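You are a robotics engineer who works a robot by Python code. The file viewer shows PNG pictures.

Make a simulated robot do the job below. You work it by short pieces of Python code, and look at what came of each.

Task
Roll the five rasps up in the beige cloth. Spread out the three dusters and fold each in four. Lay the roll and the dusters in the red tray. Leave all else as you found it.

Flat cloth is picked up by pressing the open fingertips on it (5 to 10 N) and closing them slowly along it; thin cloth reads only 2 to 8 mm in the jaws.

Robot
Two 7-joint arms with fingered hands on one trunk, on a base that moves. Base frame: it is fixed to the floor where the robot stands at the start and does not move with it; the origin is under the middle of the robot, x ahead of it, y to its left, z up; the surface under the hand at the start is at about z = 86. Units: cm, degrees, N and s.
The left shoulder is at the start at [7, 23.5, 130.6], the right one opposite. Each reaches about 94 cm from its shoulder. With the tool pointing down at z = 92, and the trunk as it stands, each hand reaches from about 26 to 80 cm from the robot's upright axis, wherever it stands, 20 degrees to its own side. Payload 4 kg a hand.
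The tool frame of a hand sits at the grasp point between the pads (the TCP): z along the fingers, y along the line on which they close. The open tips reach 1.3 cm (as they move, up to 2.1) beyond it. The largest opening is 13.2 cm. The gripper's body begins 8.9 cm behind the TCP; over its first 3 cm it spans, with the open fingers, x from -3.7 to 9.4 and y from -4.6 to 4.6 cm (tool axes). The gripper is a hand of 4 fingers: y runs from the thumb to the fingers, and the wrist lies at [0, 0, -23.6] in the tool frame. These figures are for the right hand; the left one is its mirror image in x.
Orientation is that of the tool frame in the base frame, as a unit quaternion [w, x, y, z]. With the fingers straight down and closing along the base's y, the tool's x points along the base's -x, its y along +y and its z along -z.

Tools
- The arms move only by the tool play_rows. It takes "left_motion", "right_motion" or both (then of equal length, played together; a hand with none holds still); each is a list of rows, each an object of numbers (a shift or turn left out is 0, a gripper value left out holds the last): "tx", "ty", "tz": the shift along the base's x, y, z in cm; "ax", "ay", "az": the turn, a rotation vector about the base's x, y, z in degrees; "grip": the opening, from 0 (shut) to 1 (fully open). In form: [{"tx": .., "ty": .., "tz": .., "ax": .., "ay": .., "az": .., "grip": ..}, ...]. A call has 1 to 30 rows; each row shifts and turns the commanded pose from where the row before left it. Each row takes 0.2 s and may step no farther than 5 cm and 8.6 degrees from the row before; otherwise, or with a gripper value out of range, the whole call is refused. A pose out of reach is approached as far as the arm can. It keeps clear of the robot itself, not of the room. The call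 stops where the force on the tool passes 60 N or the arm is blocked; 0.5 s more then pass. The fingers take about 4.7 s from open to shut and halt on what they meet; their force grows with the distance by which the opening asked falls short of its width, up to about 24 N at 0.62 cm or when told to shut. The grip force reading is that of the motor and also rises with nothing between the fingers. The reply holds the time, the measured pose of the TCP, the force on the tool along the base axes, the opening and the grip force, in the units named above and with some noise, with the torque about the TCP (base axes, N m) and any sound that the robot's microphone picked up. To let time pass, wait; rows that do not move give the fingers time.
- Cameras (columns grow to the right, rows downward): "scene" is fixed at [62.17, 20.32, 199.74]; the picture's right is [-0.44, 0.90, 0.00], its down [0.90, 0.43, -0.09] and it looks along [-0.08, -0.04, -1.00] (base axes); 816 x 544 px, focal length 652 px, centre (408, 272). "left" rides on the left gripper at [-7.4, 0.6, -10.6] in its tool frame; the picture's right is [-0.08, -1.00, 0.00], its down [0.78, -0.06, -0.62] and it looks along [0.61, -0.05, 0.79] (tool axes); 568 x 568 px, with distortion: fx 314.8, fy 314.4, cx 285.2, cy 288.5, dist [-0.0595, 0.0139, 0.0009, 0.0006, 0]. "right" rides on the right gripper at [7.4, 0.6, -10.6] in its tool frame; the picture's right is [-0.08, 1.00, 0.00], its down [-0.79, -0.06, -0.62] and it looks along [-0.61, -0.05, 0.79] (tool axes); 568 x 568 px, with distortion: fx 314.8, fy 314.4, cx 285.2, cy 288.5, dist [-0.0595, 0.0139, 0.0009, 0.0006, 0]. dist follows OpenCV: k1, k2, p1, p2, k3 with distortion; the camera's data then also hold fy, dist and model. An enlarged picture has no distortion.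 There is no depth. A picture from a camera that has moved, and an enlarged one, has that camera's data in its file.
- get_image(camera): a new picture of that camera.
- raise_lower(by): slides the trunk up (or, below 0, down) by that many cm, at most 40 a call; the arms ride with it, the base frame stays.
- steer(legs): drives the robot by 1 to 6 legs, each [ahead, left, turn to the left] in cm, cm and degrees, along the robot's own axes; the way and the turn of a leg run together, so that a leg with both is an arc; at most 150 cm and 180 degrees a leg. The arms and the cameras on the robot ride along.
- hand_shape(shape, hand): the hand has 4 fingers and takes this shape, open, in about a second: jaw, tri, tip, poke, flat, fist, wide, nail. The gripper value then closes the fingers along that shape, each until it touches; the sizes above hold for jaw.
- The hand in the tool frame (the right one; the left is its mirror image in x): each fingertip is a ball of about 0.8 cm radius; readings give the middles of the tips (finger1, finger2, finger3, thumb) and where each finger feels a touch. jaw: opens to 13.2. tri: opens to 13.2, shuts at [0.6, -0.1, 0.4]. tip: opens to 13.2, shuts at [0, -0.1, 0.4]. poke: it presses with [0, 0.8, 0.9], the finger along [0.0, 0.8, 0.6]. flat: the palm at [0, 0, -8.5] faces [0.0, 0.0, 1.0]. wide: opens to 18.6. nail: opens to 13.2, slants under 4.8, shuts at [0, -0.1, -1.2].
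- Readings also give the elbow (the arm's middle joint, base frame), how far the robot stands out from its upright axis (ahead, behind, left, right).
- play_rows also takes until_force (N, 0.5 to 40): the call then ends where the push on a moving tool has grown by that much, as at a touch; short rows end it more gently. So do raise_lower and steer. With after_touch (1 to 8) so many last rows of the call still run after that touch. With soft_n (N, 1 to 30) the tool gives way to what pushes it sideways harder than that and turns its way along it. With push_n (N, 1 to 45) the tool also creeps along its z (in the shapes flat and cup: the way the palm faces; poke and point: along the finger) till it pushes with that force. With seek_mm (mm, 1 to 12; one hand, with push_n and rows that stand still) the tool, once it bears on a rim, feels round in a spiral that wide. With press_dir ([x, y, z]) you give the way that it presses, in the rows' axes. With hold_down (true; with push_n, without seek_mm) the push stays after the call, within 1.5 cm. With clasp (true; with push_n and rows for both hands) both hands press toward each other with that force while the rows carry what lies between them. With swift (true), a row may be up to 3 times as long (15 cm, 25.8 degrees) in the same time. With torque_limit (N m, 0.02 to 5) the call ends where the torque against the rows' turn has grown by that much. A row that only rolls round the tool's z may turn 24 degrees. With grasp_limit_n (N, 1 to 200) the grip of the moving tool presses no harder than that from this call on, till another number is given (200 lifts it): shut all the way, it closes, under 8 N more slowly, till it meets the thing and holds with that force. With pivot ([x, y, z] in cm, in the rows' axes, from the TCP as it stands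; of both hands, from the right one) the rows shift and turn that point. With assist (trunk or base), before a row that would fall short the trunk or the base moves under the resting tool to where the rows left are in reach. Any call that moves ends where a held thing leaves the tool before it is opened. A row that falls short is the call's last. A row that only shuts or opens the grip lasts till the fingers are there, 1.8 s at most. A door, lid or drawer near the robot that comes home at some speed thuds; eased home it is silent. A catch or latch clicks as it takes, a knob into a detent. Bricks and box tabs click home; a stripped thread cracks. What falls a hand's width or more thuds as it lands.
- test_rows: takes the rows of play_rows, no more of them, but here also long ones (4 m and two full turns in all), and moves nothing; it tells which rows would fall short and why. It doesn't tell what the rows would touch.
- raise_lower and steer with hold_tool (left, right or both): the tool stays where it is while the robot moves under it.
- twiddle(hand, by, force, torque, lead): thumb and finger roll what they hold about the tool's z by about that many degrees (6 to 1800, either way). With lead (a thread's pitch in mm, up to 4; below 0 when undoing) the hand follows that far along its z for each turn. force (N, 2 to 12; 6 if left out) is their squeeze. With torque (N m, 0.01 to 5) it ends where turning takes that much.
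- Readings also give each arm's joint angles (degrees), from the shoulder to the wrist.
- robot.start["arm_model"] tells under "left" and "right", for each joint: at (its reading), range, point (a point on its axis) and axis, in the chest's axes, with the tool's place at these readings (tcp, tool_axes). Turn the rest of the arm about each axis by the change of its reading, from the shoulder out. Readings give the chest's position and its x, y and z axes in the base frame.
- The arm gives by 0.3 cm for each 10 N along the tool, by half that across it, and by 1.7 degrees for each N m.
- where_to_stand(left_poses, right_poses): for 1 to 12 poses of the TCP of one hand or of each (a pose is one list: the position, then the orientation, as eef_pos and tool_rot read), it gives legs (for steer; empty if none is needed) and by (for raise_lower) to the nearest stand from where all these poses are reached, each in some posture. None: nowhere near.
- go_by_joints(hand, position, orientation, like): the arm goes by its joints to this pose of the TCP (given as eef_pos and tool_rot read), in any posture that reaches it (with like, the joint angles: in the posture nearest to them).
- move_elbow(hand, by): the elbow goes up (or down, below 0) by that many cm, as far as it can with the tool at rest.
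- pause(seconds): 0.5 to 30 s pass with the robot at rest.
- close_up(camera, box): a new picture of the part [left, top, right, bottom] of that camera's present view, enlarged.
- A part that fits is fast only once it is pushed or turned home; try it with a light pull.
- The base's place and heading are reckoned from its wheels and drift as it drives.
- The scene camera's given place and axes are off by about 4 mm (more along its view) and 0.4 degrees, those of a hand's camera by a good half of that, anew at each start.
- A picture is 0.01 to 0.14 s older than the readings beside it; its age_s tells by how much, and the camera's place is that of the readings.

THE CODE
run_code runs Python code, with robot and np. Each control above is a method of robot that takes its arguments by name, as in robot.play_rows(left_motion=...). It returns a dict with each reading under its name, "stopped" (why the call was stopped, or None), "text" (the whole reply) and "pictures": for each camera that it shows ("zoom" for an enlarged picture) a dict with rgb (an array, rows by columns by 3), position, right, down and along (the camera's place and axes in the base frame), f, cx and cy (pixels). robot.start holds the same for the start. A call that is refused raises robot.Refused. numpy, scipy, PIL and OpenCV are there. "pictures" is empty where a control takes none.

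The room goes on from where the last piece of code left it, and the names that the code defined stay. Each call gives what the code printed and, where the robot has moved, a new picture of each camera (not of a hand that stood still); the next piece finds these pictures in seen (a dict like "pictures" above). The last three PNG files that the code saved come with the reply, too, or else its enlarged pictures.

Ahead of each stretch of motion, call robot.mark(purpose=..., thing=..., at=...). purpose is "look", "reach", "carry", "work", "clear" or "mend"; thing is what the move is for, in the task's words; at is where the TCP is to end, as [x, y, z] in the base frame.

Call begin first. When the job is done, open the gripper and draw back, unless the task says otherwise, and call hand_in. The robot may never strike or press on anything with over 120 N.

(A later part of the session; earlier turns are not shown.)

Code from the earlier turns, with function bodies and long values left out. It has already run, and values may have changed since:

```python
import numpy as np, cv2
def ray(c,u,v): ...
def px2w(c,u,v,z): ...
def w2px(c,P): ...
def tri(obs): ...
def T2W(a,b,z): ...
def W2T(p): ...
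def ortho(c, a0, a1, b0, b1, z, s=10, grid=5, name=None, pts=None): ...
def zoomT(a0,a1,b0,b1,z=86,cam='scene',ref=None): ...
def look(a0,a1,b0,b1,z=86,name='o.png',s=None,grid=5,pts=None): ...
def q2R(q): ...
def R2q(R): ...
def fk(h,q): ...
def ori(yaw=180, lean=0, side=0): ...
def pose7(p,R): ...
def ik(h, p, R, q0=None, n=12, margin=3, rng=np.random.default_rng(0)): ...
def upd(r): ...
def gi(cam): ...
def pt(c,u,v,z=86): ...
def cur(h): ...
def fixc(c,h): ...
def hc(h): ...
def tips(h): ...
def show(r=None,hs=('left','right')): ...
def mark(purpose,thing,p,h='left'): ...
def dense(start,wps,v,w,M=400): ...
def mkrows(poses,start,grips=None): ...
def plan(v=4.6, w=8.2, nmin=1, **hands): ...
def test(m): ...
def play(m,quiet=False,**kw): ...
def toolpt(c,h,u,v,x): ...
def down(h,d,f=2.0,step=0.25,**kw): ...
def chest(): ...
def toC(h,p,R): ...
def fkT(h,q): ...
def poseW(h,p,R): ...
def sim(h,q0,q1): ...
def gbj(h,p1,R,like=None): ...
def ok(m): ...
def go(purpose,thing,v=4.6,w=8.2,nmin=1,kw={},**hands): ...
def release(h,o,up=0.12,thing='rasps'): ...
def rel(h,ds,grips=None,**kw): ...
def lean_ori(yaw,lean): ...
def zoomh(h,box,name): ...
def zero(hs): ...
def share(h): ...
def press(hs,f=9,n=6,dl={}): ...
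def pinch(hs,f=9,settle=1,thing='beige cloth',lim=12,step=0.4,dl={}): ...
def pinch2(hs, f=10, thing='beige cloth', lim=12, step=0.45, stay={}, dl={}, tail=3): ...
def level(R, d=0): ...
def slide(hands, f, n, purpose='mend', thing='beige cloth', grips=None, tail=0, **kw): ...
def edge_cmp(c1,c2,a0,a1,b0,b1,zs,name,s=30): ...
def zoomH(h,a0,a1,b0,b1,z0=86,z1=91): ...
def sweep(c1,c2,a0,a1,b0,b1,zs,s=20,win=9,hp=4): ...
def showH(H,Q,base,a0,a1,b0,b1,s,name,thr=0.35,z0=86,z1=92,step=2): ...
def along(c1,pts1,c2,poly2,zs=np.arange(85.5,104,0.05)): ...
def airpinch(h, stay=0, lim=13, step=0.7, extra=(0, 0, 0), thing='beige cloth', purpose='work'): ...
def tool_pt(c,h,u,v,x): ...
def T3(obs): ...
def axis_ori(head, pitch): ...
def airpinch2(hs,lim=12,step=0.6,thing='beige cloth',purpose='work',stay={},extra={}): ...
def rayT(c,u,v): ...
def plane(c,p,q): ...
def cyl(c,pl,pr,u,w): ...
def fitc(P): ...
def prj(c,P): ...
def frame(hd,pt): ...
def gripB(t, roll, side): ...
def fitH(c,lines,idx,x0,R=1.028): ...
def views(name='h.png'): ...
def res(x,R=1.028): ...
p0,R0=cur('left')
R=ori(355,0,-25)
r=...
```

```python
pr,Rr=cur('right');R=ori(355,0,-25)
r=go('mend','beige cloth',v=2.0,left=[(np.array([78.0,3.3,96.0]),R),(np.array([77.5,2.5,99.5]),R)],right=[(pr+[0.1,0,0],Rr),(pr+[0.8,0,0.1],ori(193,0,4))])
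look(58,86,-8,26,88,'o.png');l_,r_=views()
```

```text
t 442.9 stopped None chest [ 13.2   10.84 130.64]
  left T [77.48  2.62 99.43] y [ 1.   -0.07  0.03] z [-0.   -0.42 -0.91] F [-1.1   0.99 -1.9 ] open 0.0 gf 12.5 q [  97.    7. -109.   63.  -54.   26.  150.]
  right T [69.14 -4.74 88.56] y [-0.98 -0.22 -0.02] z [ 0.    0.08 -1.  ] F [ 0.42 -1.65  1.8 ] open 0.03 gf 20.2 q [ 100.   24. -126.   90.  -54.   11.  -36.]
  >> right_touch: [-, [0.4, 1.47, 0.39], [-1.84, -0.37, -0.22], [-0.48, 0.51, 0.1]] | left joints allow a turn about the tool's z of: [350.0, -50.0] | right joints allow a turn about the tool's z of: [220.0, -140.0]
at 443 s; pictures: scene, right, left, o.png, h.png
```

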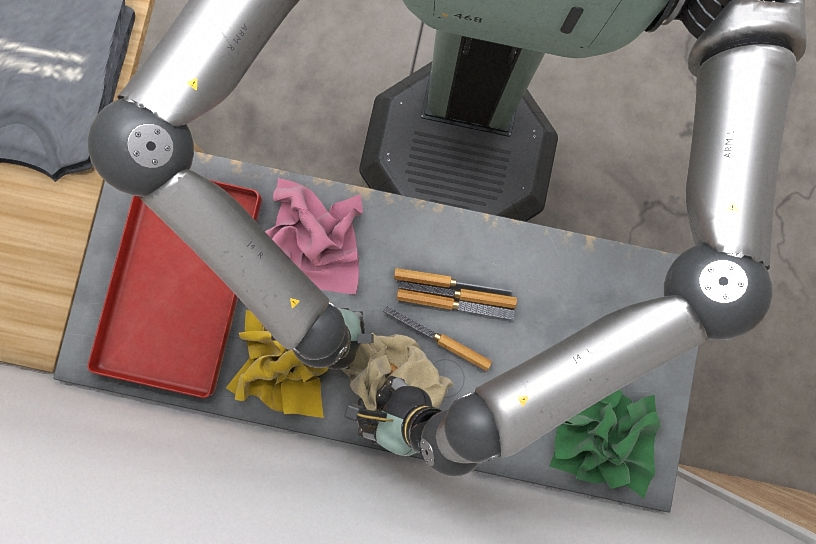

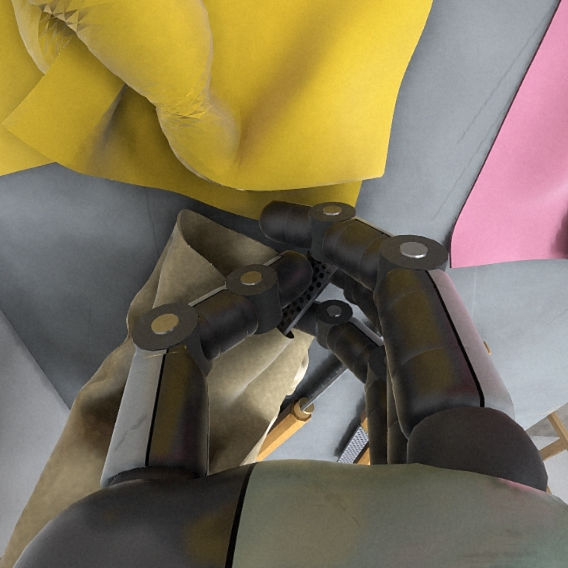

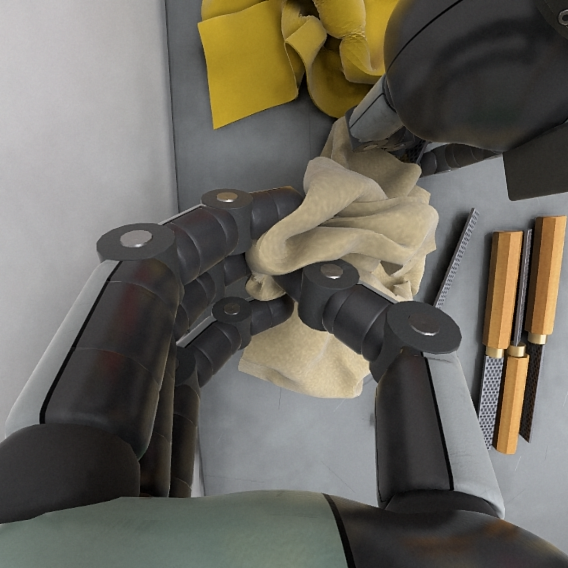

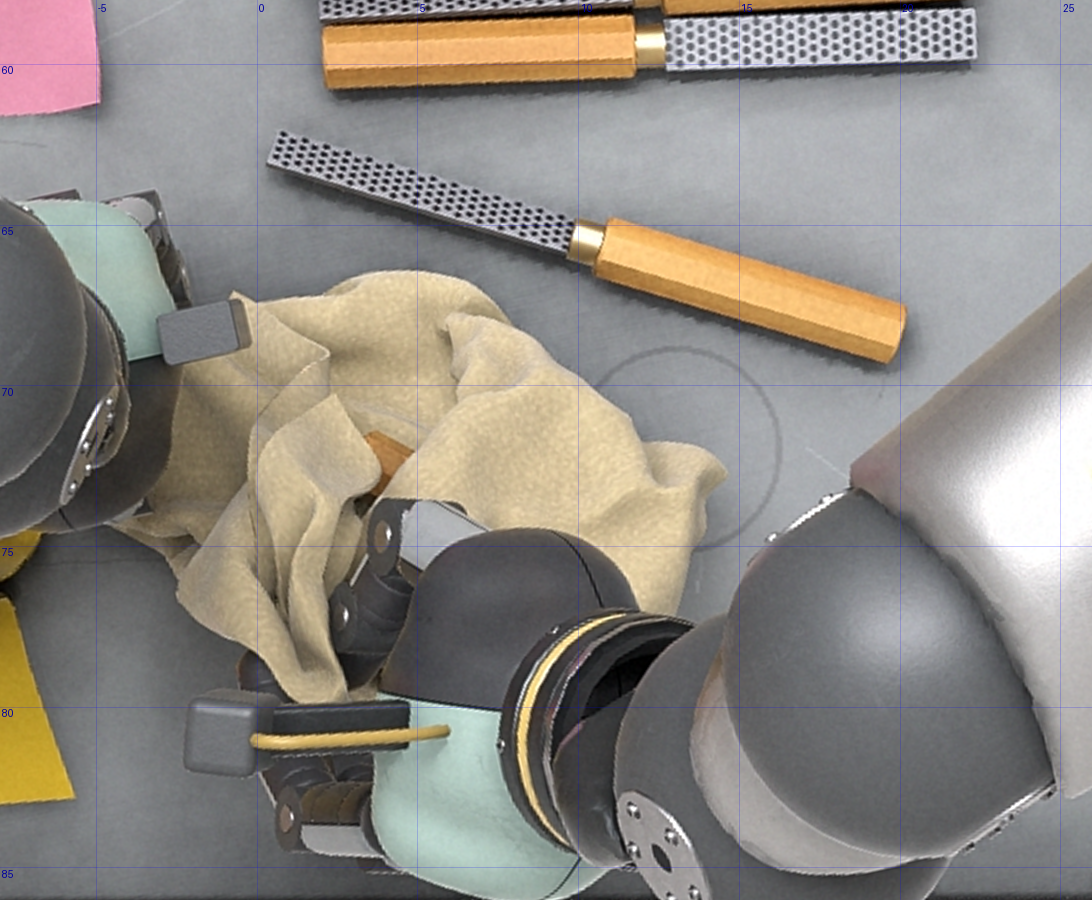

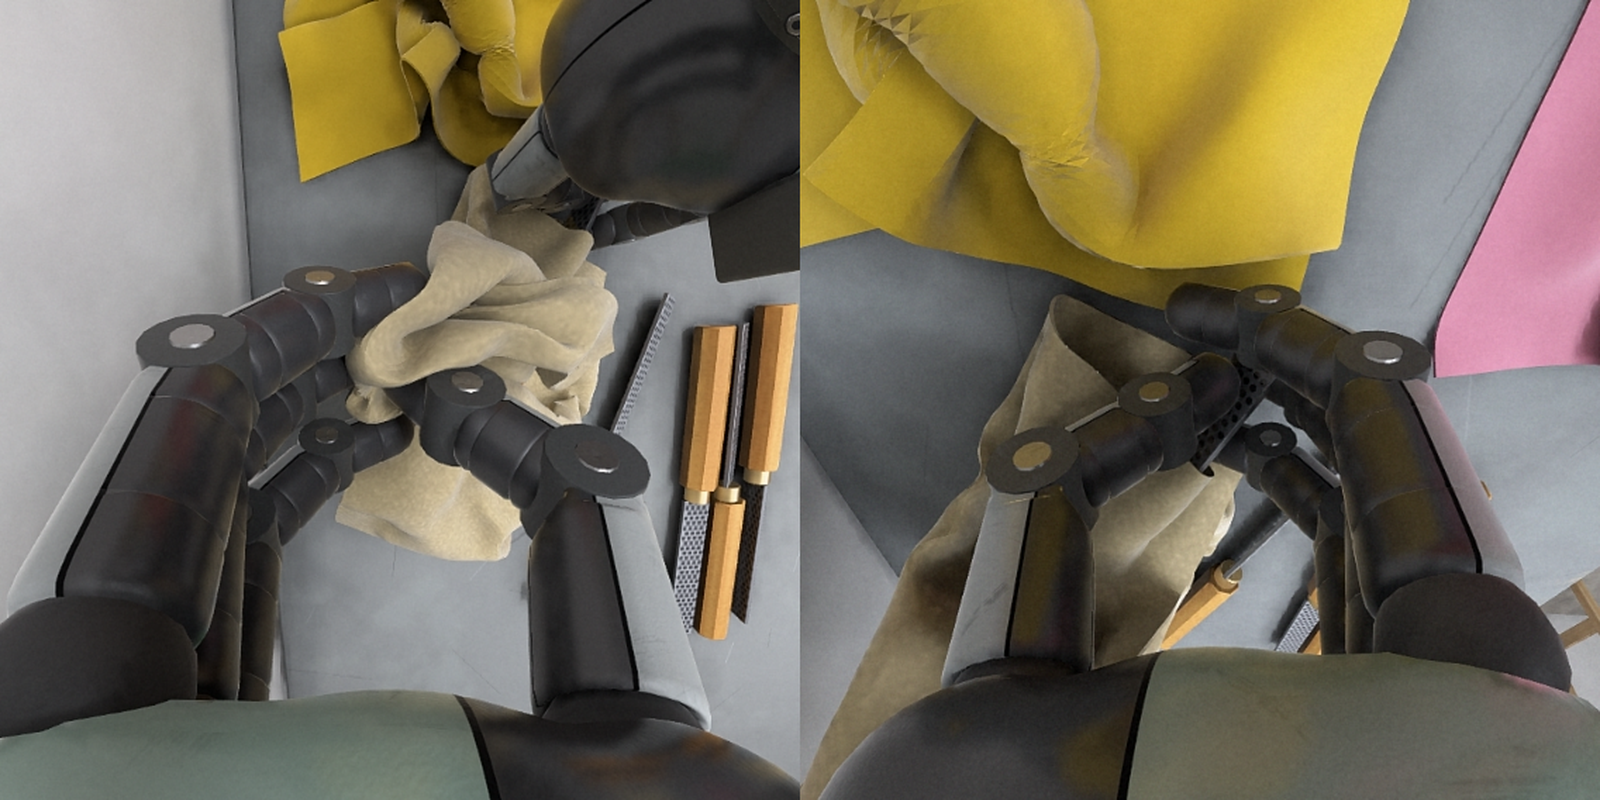

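```python
pr,Rr=cur('right')
r=go('mend','rasp stuck in the cloth',v=2.5,nmin=9,right=[(pr+[-0.2,-0.3,0],Rr,2.5),(pr+[-1.8,-2.2,0.8],Rr,3.0),(pr+[-3.5,-6,6],ori(186,0,6),3.0),(np.array([66,-15,99.]),ori(180,0,10),3.0)])
look(58,86,-8,26,88,'o.png');l_,r_=views()
```

```text
t 445.9 stopped None chest [ 13.18  10.78 130.68]
  right T [ 65.84 -15.07  98.94] y [-1.   -0.01  0.  ] z [-0.    0.16 -0.99] F [-0.44 -0.1   1.2 ] open 2.99 gf 0.0 q [ 112.   47. -122.  104.  -64.   16.  -34.]
  >> right joints allow a turn about the tool's z of: [210.0, -140.0]
at 446 s; pictures: scene, right, o.png, h.png
```

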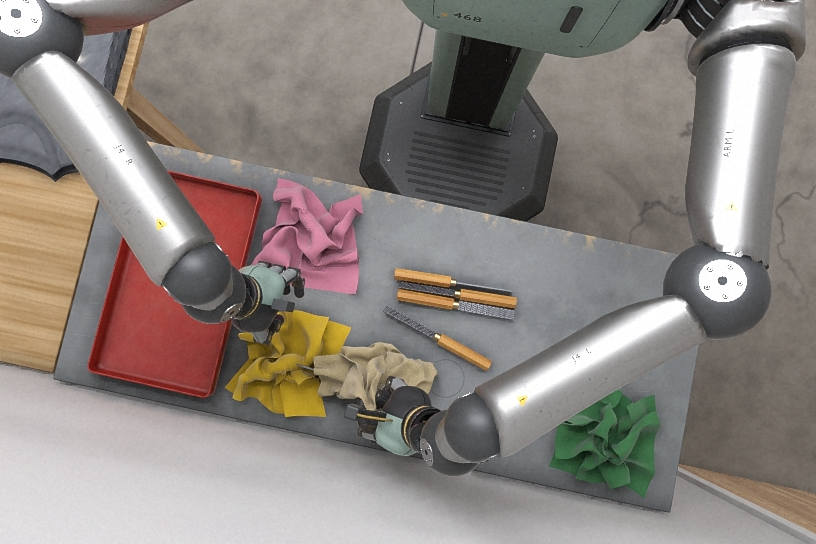

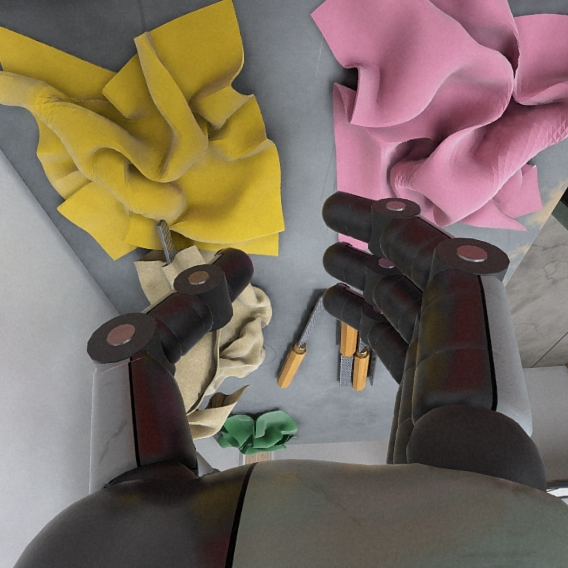

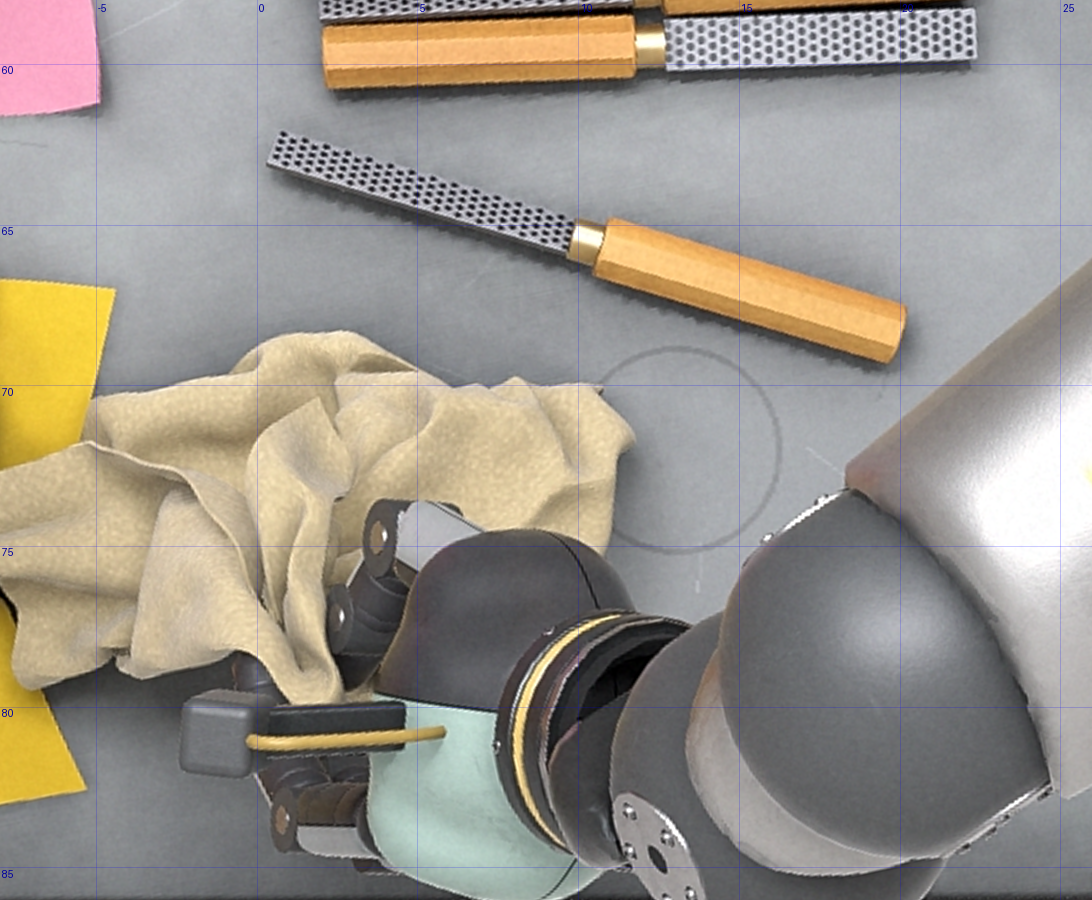

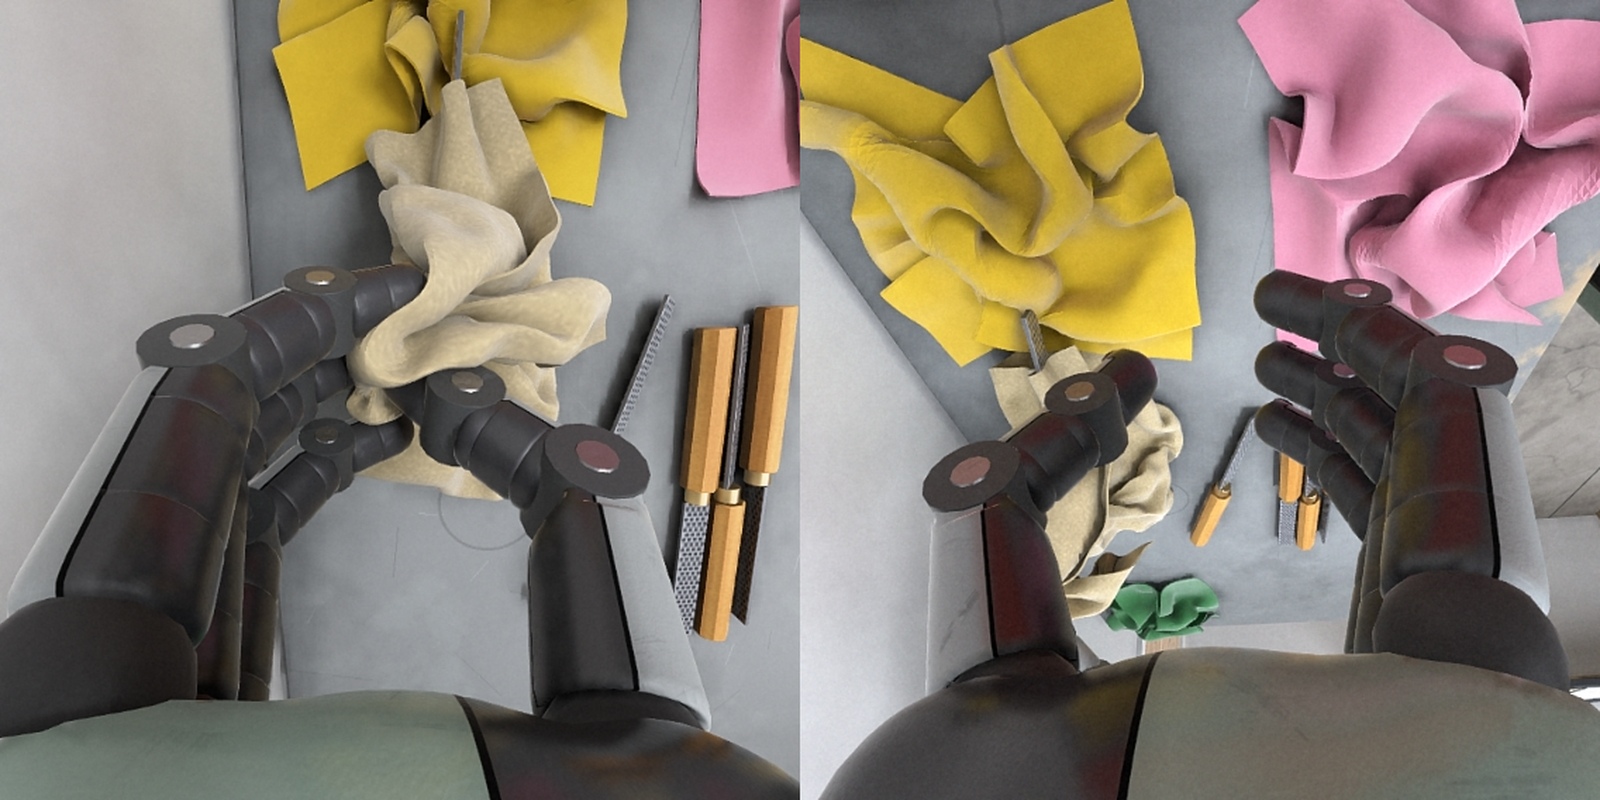

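```python
k8=568/800
print(T3([(l_,461*k8,12*k8),(r_,227*k8,314*k8)]));print(T3([(l_,457*k8,79*k8),(r_,236*k8,366*k8)]))
look(62,87,-16,16,88,'o.png')
```

```text
(array([ 74.69, -12.15,  90.29]), [0.19, 0.19])
(array([74.98, -9.25, 90.89]), [0.09, 0.09])
at 446 s; pictures: o.png
```

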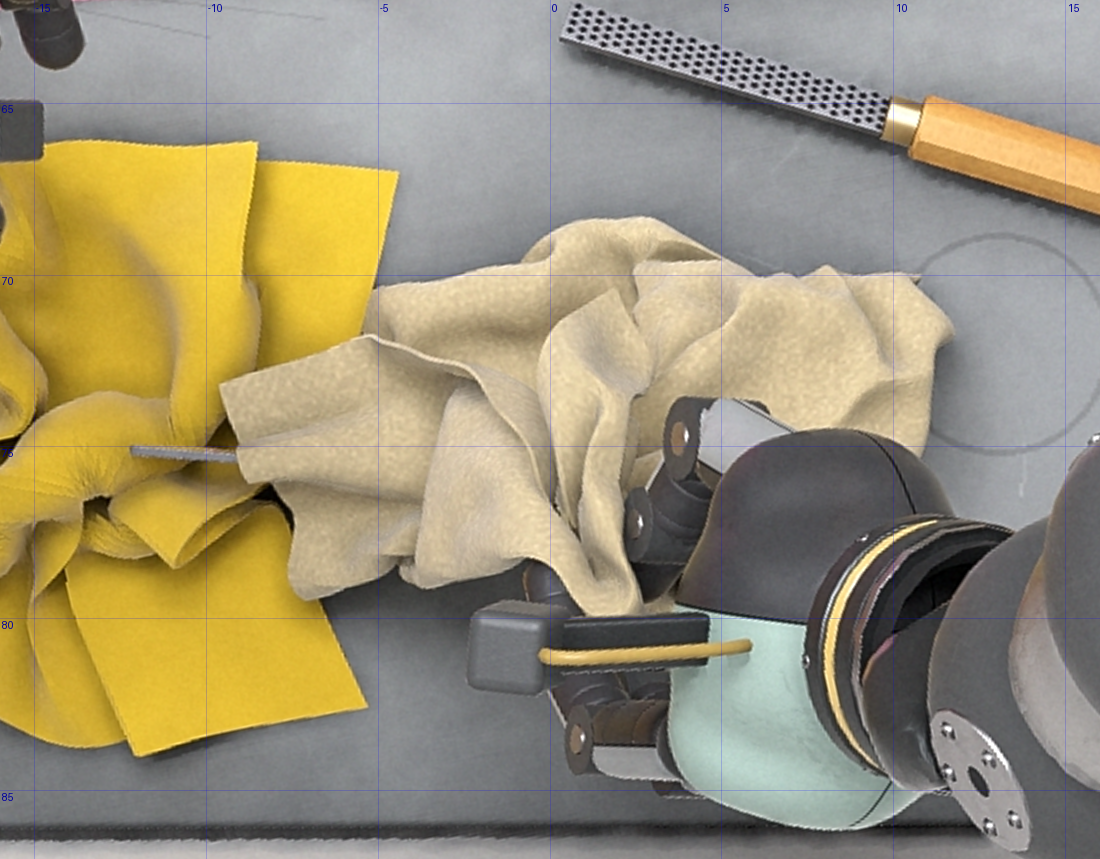

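```python
R=ori(355,0,-20)
r=go('mend','beige cloth',v=1.6,left=[(np.array([77,4.5,104.0]),ori(355,0,-23)),(np.array([75.5,10,109.0]),R)],right=[(np.array([69,-16,99.5]),ori(180,0,25),3.0)])
look(58,86,-12,26,92,'o.png');l_,r_=views()
```

```text
t 448.9 stopped None chest [ 13.16  10.78 130.71]
  left T [ 75.46   9.98 109.04] y [ 1.   -0.08  0.03] z [-0.   -0.35 -0.94] F [-0.32 -0.03 -0.7 ] open 0.0 gf 13.0 q [ 108.   16. -107.   75.  -63.   30.  150.]
  right T [ 68.97 -16.08  99.54] y [-1.  0.  0.] z [-0.    0.43 -0.9 ] F [-0.19 -0.78  0.8 ] open 2.99 gf 0.0 q [ 107.   53. -120.   94.  -56.   28.  -44.]
  >> left joints allow a turn about the tool's z of: [350.0, -30.0] | right joints allow a turn about the tool's z of: [220.0, -130.0]
at 450 s; pictures: scene, right, left, o.png, h.png
```

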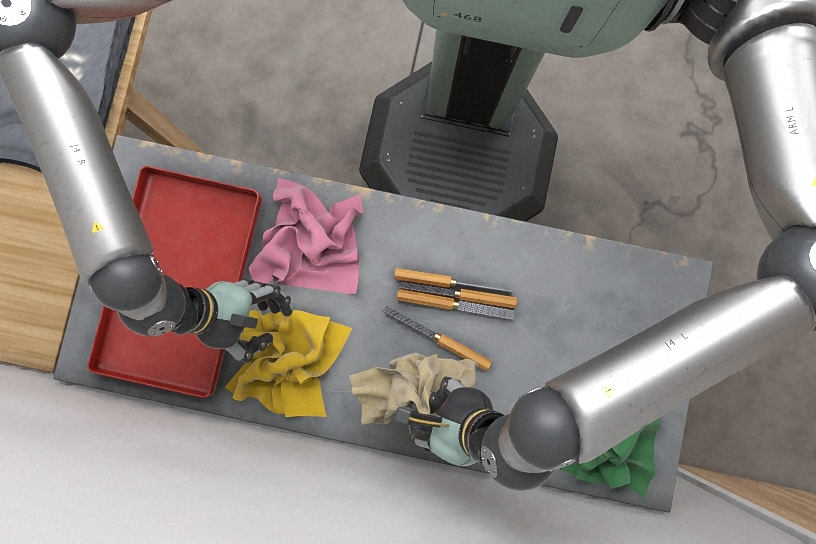

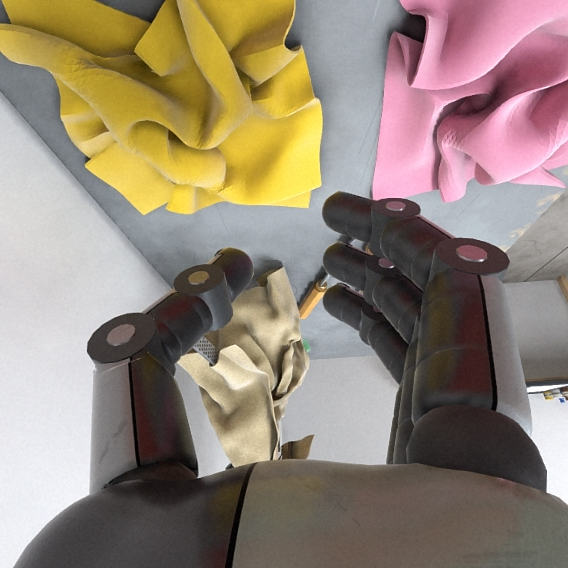

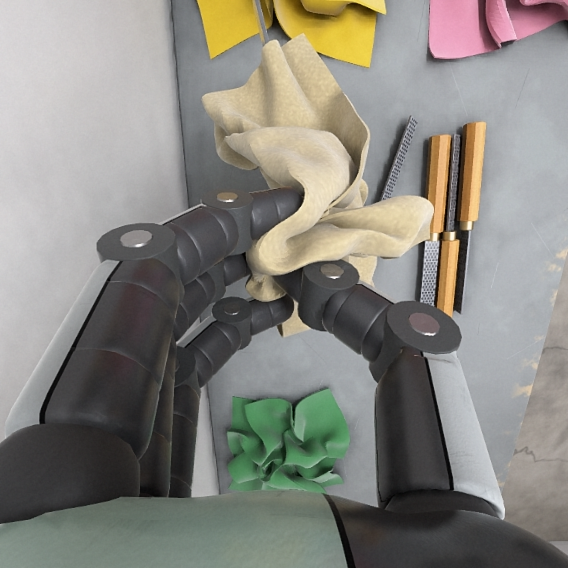

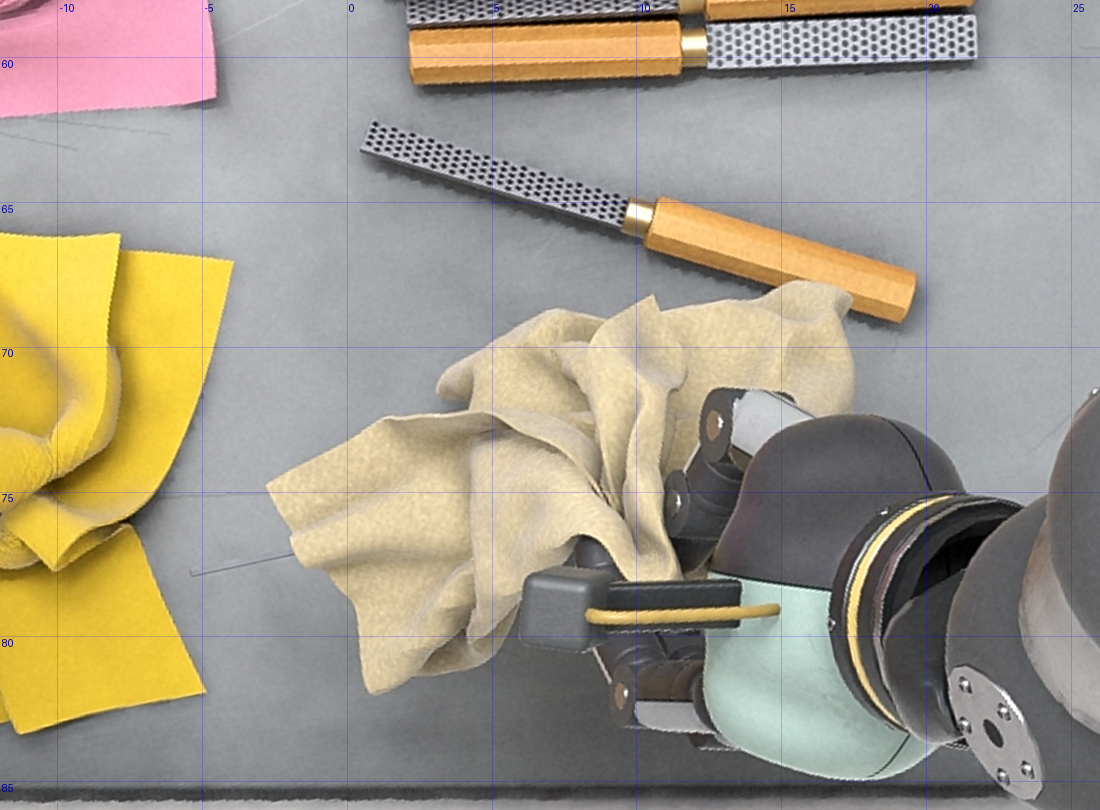

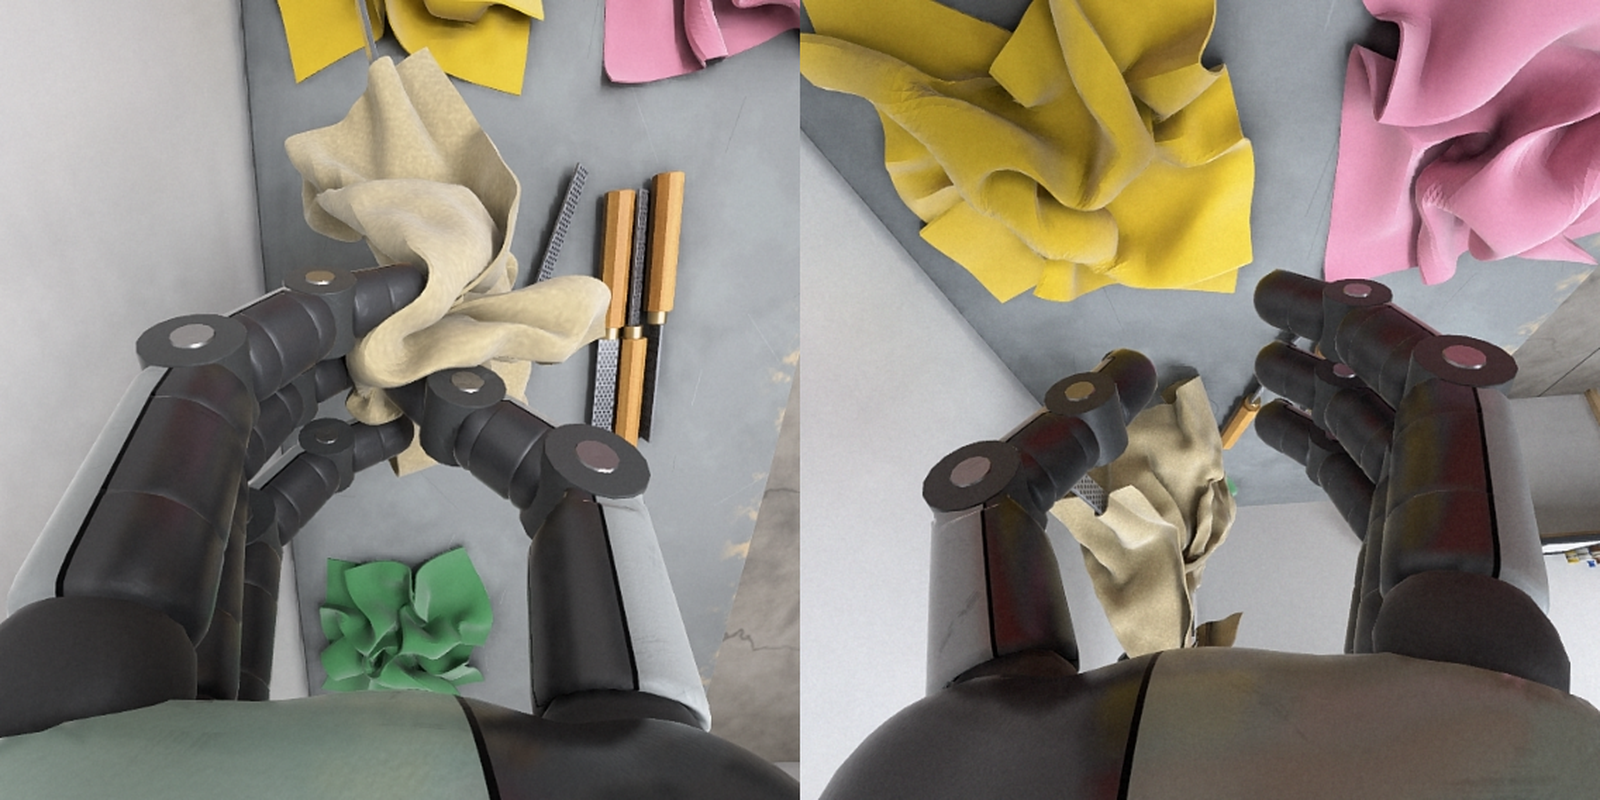

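```python
r=go('mend','beige cloth',v=1.6,w=7.5,left=[(np.array([72.5,12,109.5]),ori(300,0,-12)),(np.array([71,14,109.5]),ori(240,0,-10)),(np.array([72,16,109.5]),ori(180,0,-10))])
look(56,86,-6,36,96,'o.png');l_,r_=views()
```

```text
t 455.9 stopped None chest [ 13.13  10.8  130.64]
  left T [ 72.01  16.05 109.5 ] y [-1.    0.01  0.  ] z [-0.   -0.17 -0.98] F [-0.63 -0.05 -0.8 ] open 0.0 gf 13.3 q [ 124.   16. -128.   89.  -52.   36.  -14.]
  >> left joints allow a turn about the tool's z of: [170.0, -200.0]
at 456 s; pictures: scene, left, o.png, h.png
```

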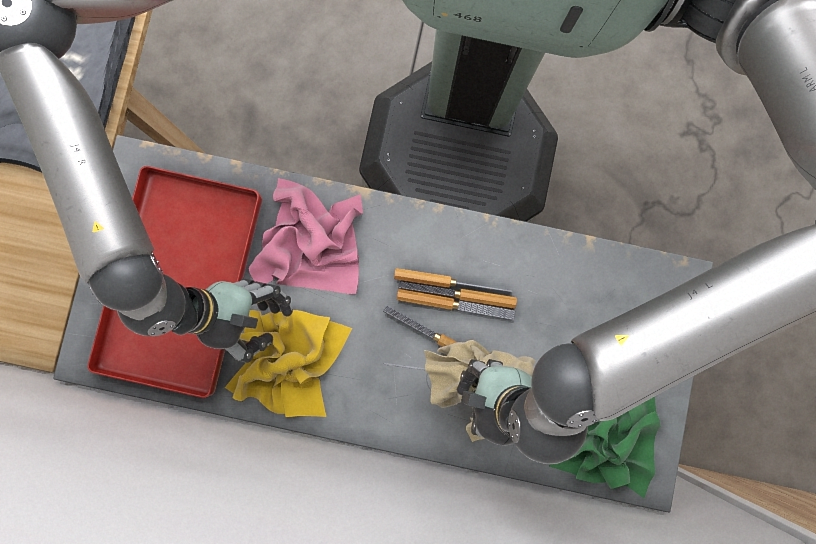

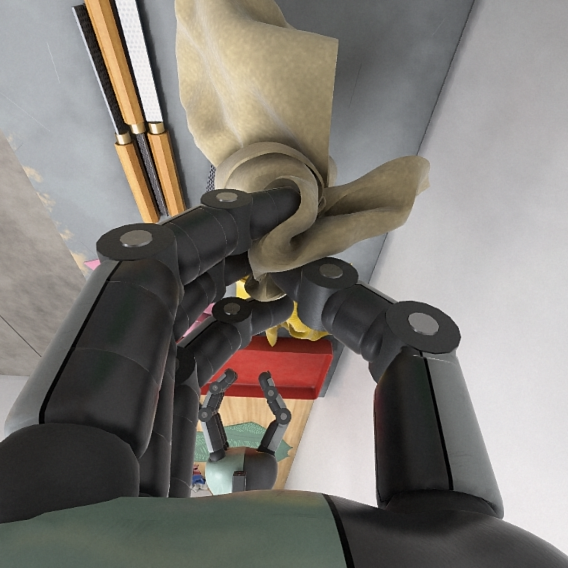

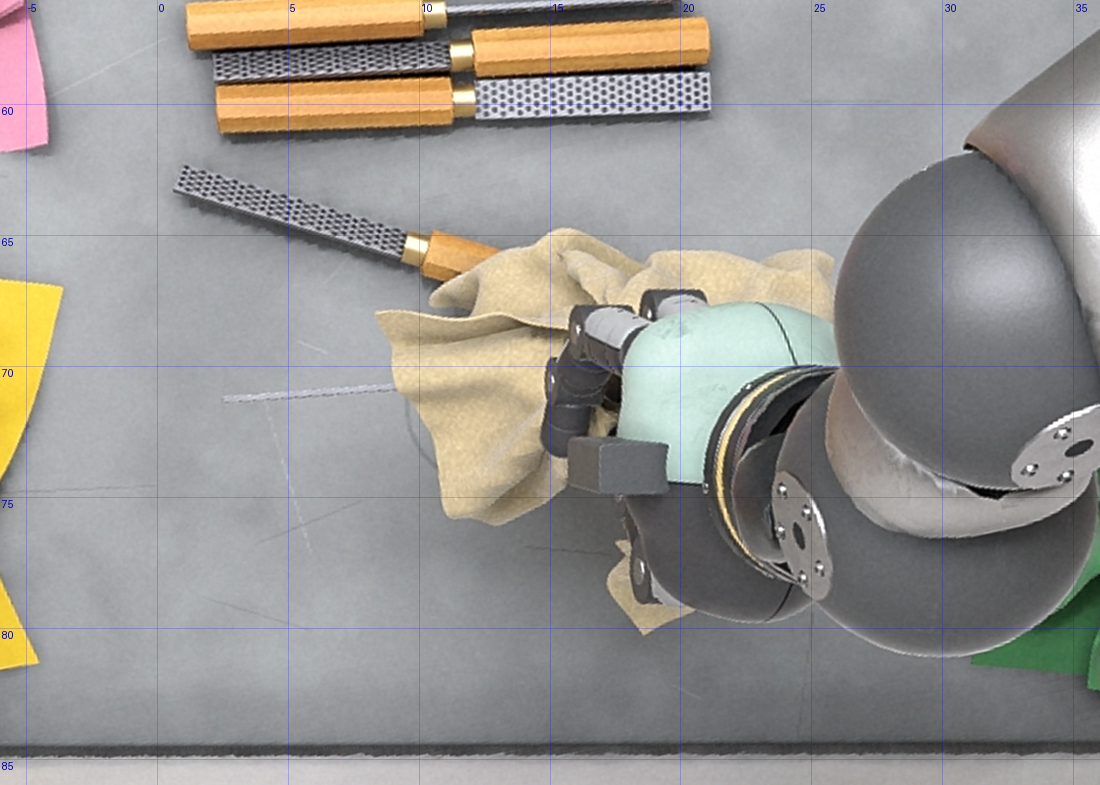

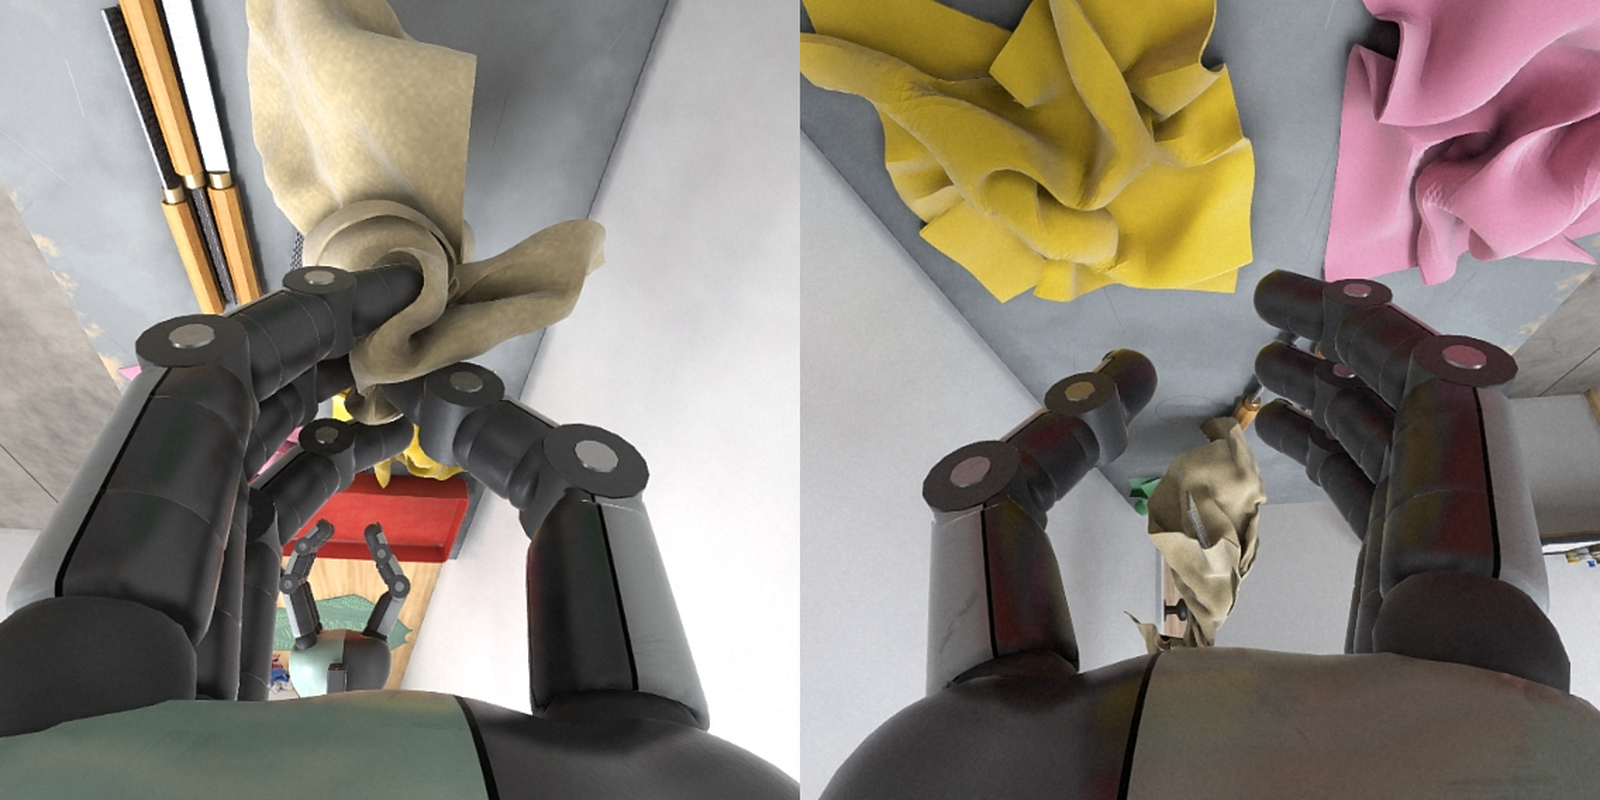

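```python
r=go('mend','beige cloth',v=1.6,left=[(np.array([72,17,114.5]),ori(180,0,-10))])
r=upd(robot.pause(seconds=2))
look(56,86,-6,36,100,'o.png');l_,r_=views()
```

```text
t 457.9 stopped None chest [ 13.13  10.81 130.64]
  left T [ 72.01  16.91 114.54] y [-1.  0.  0.] z [-0.01 -0.17 -0.98] F [-0.46  0.21 -0.9 ] open 0.0 gf 13.2 q [ 129.   17. -127.   88.  -55.   42.  -16.]
  >> left joints allow a turn about the tool's z of: [170.0, -200.0]
at 460 s; pictures: scene, left, o.png, h.png
```

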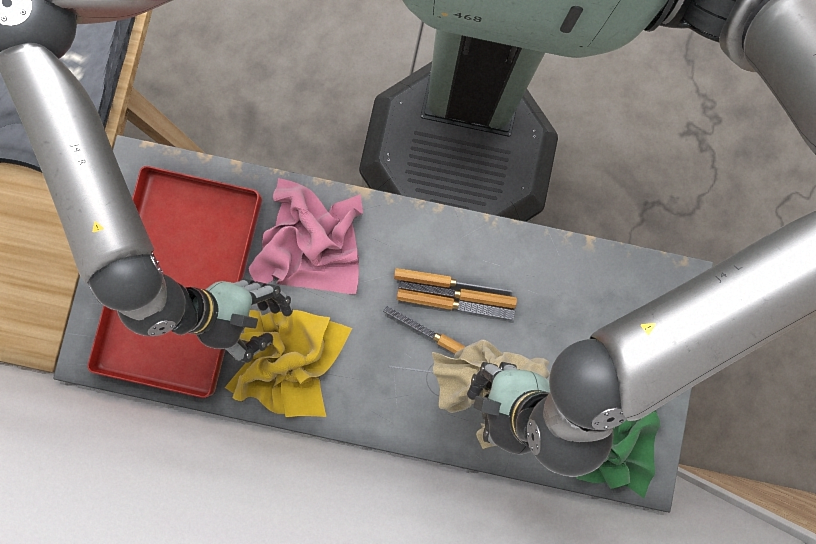

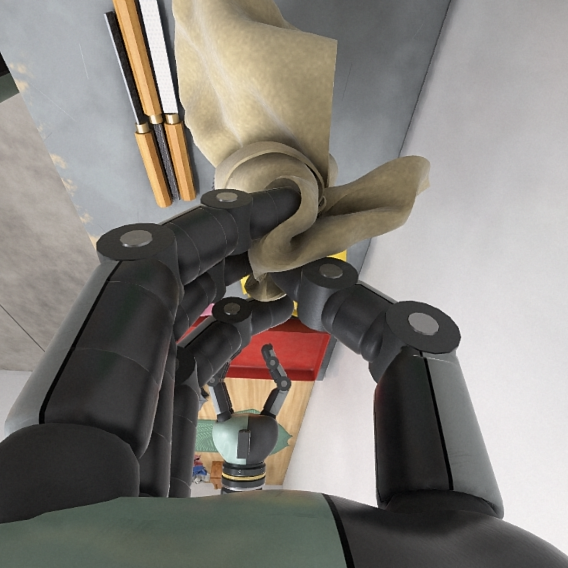

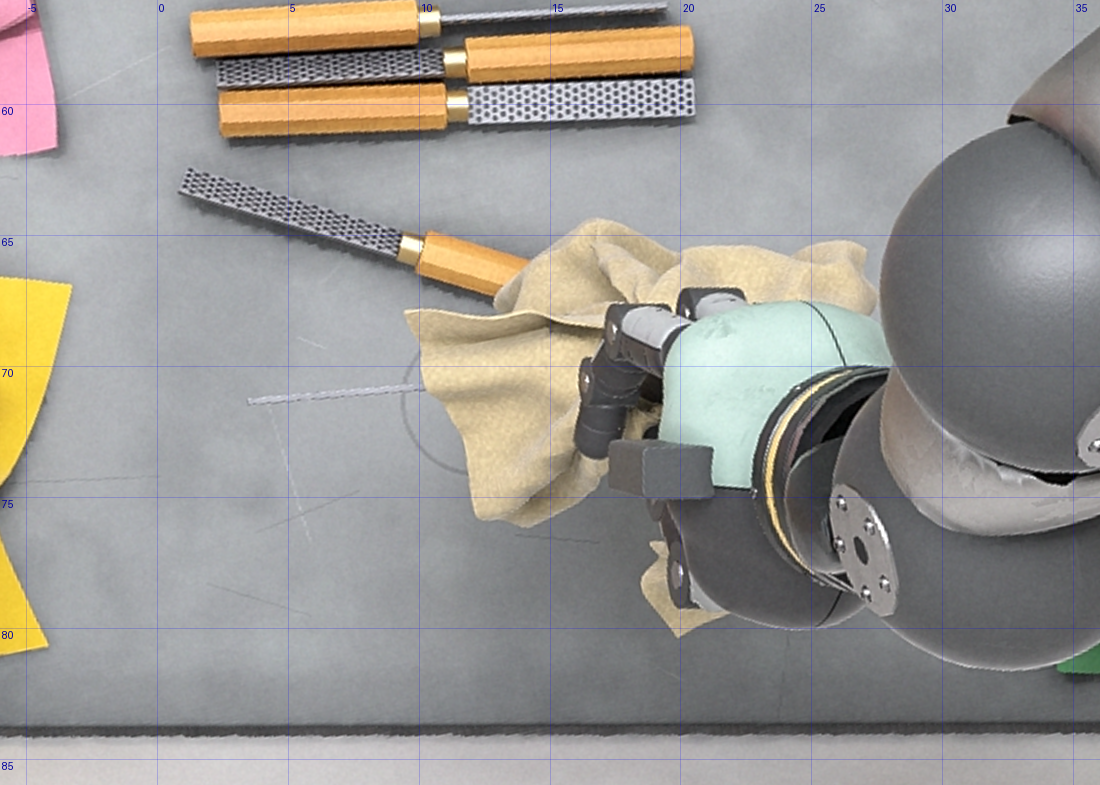

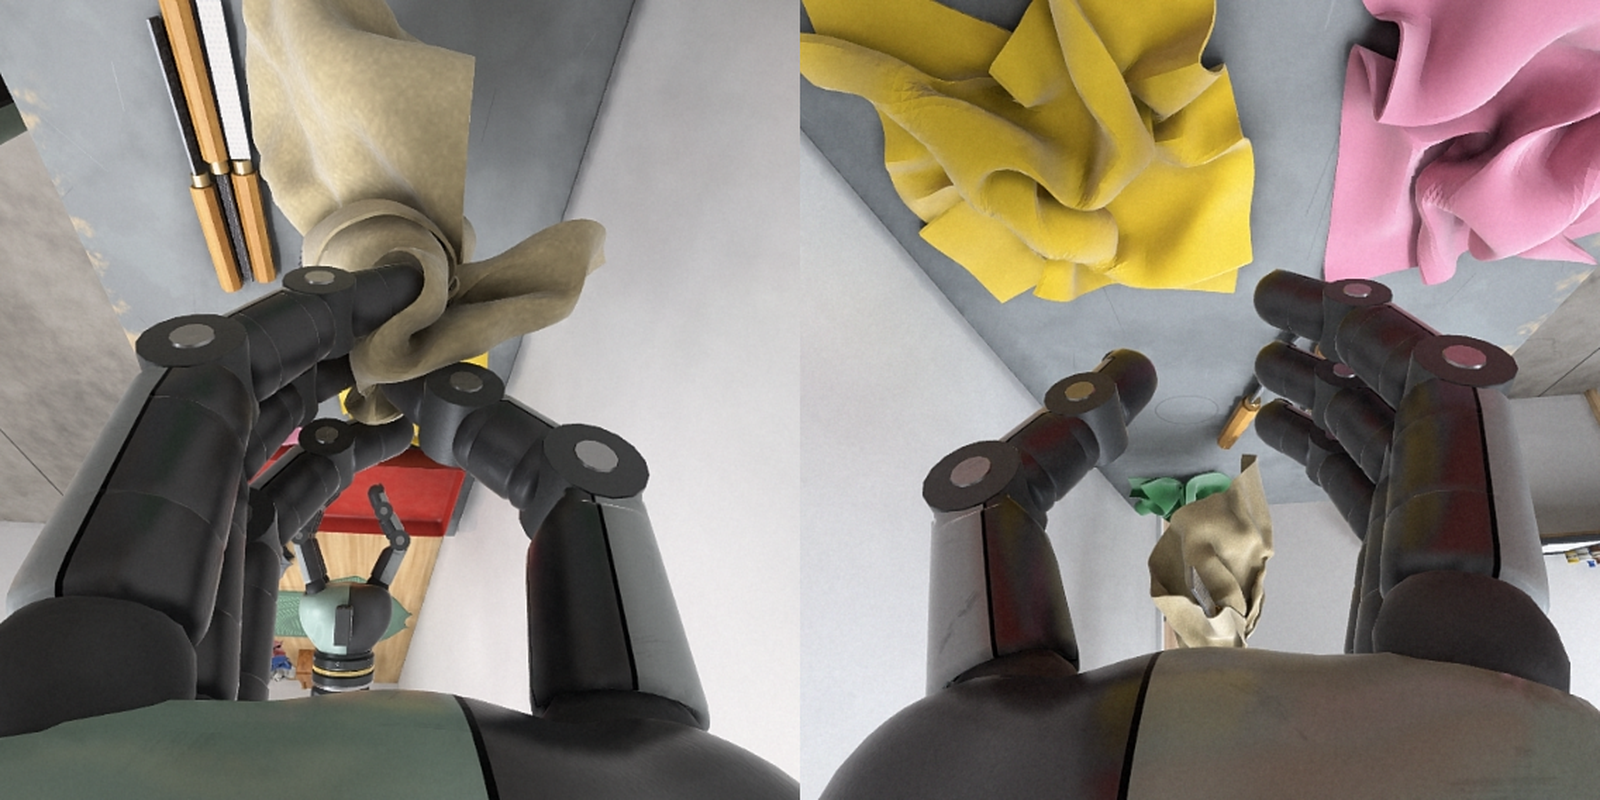

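```python
R=ori(180,0,-10)
r=go('mend','beige cloth',v=2.2,left=[(np.array([74.5,11.5,111.5]),R),(np.array([76,10.5,106]),R),(np.array([78,10,98.5]),R)])
look(58,86,-12,26,88,'o.png');l_,r_=views()
```

```text
t 462.9 stopped None chest [ 13.19  10.76 130.69]
  left T [77.99  9.99 98.47] y [-1. -0. -0.] z [ 0.   -0.18 -0.98] F [-0.42  0.41 -0.5 ] open 0.0 gf 12.8 q [ 106.    3. -128.   65.  -50.   34.  -19.]
  >> left joints allow a turn about the tool's z of: [170.0, -210.0]
at 463 s; pictures: scene, left, o.png, h.png
```

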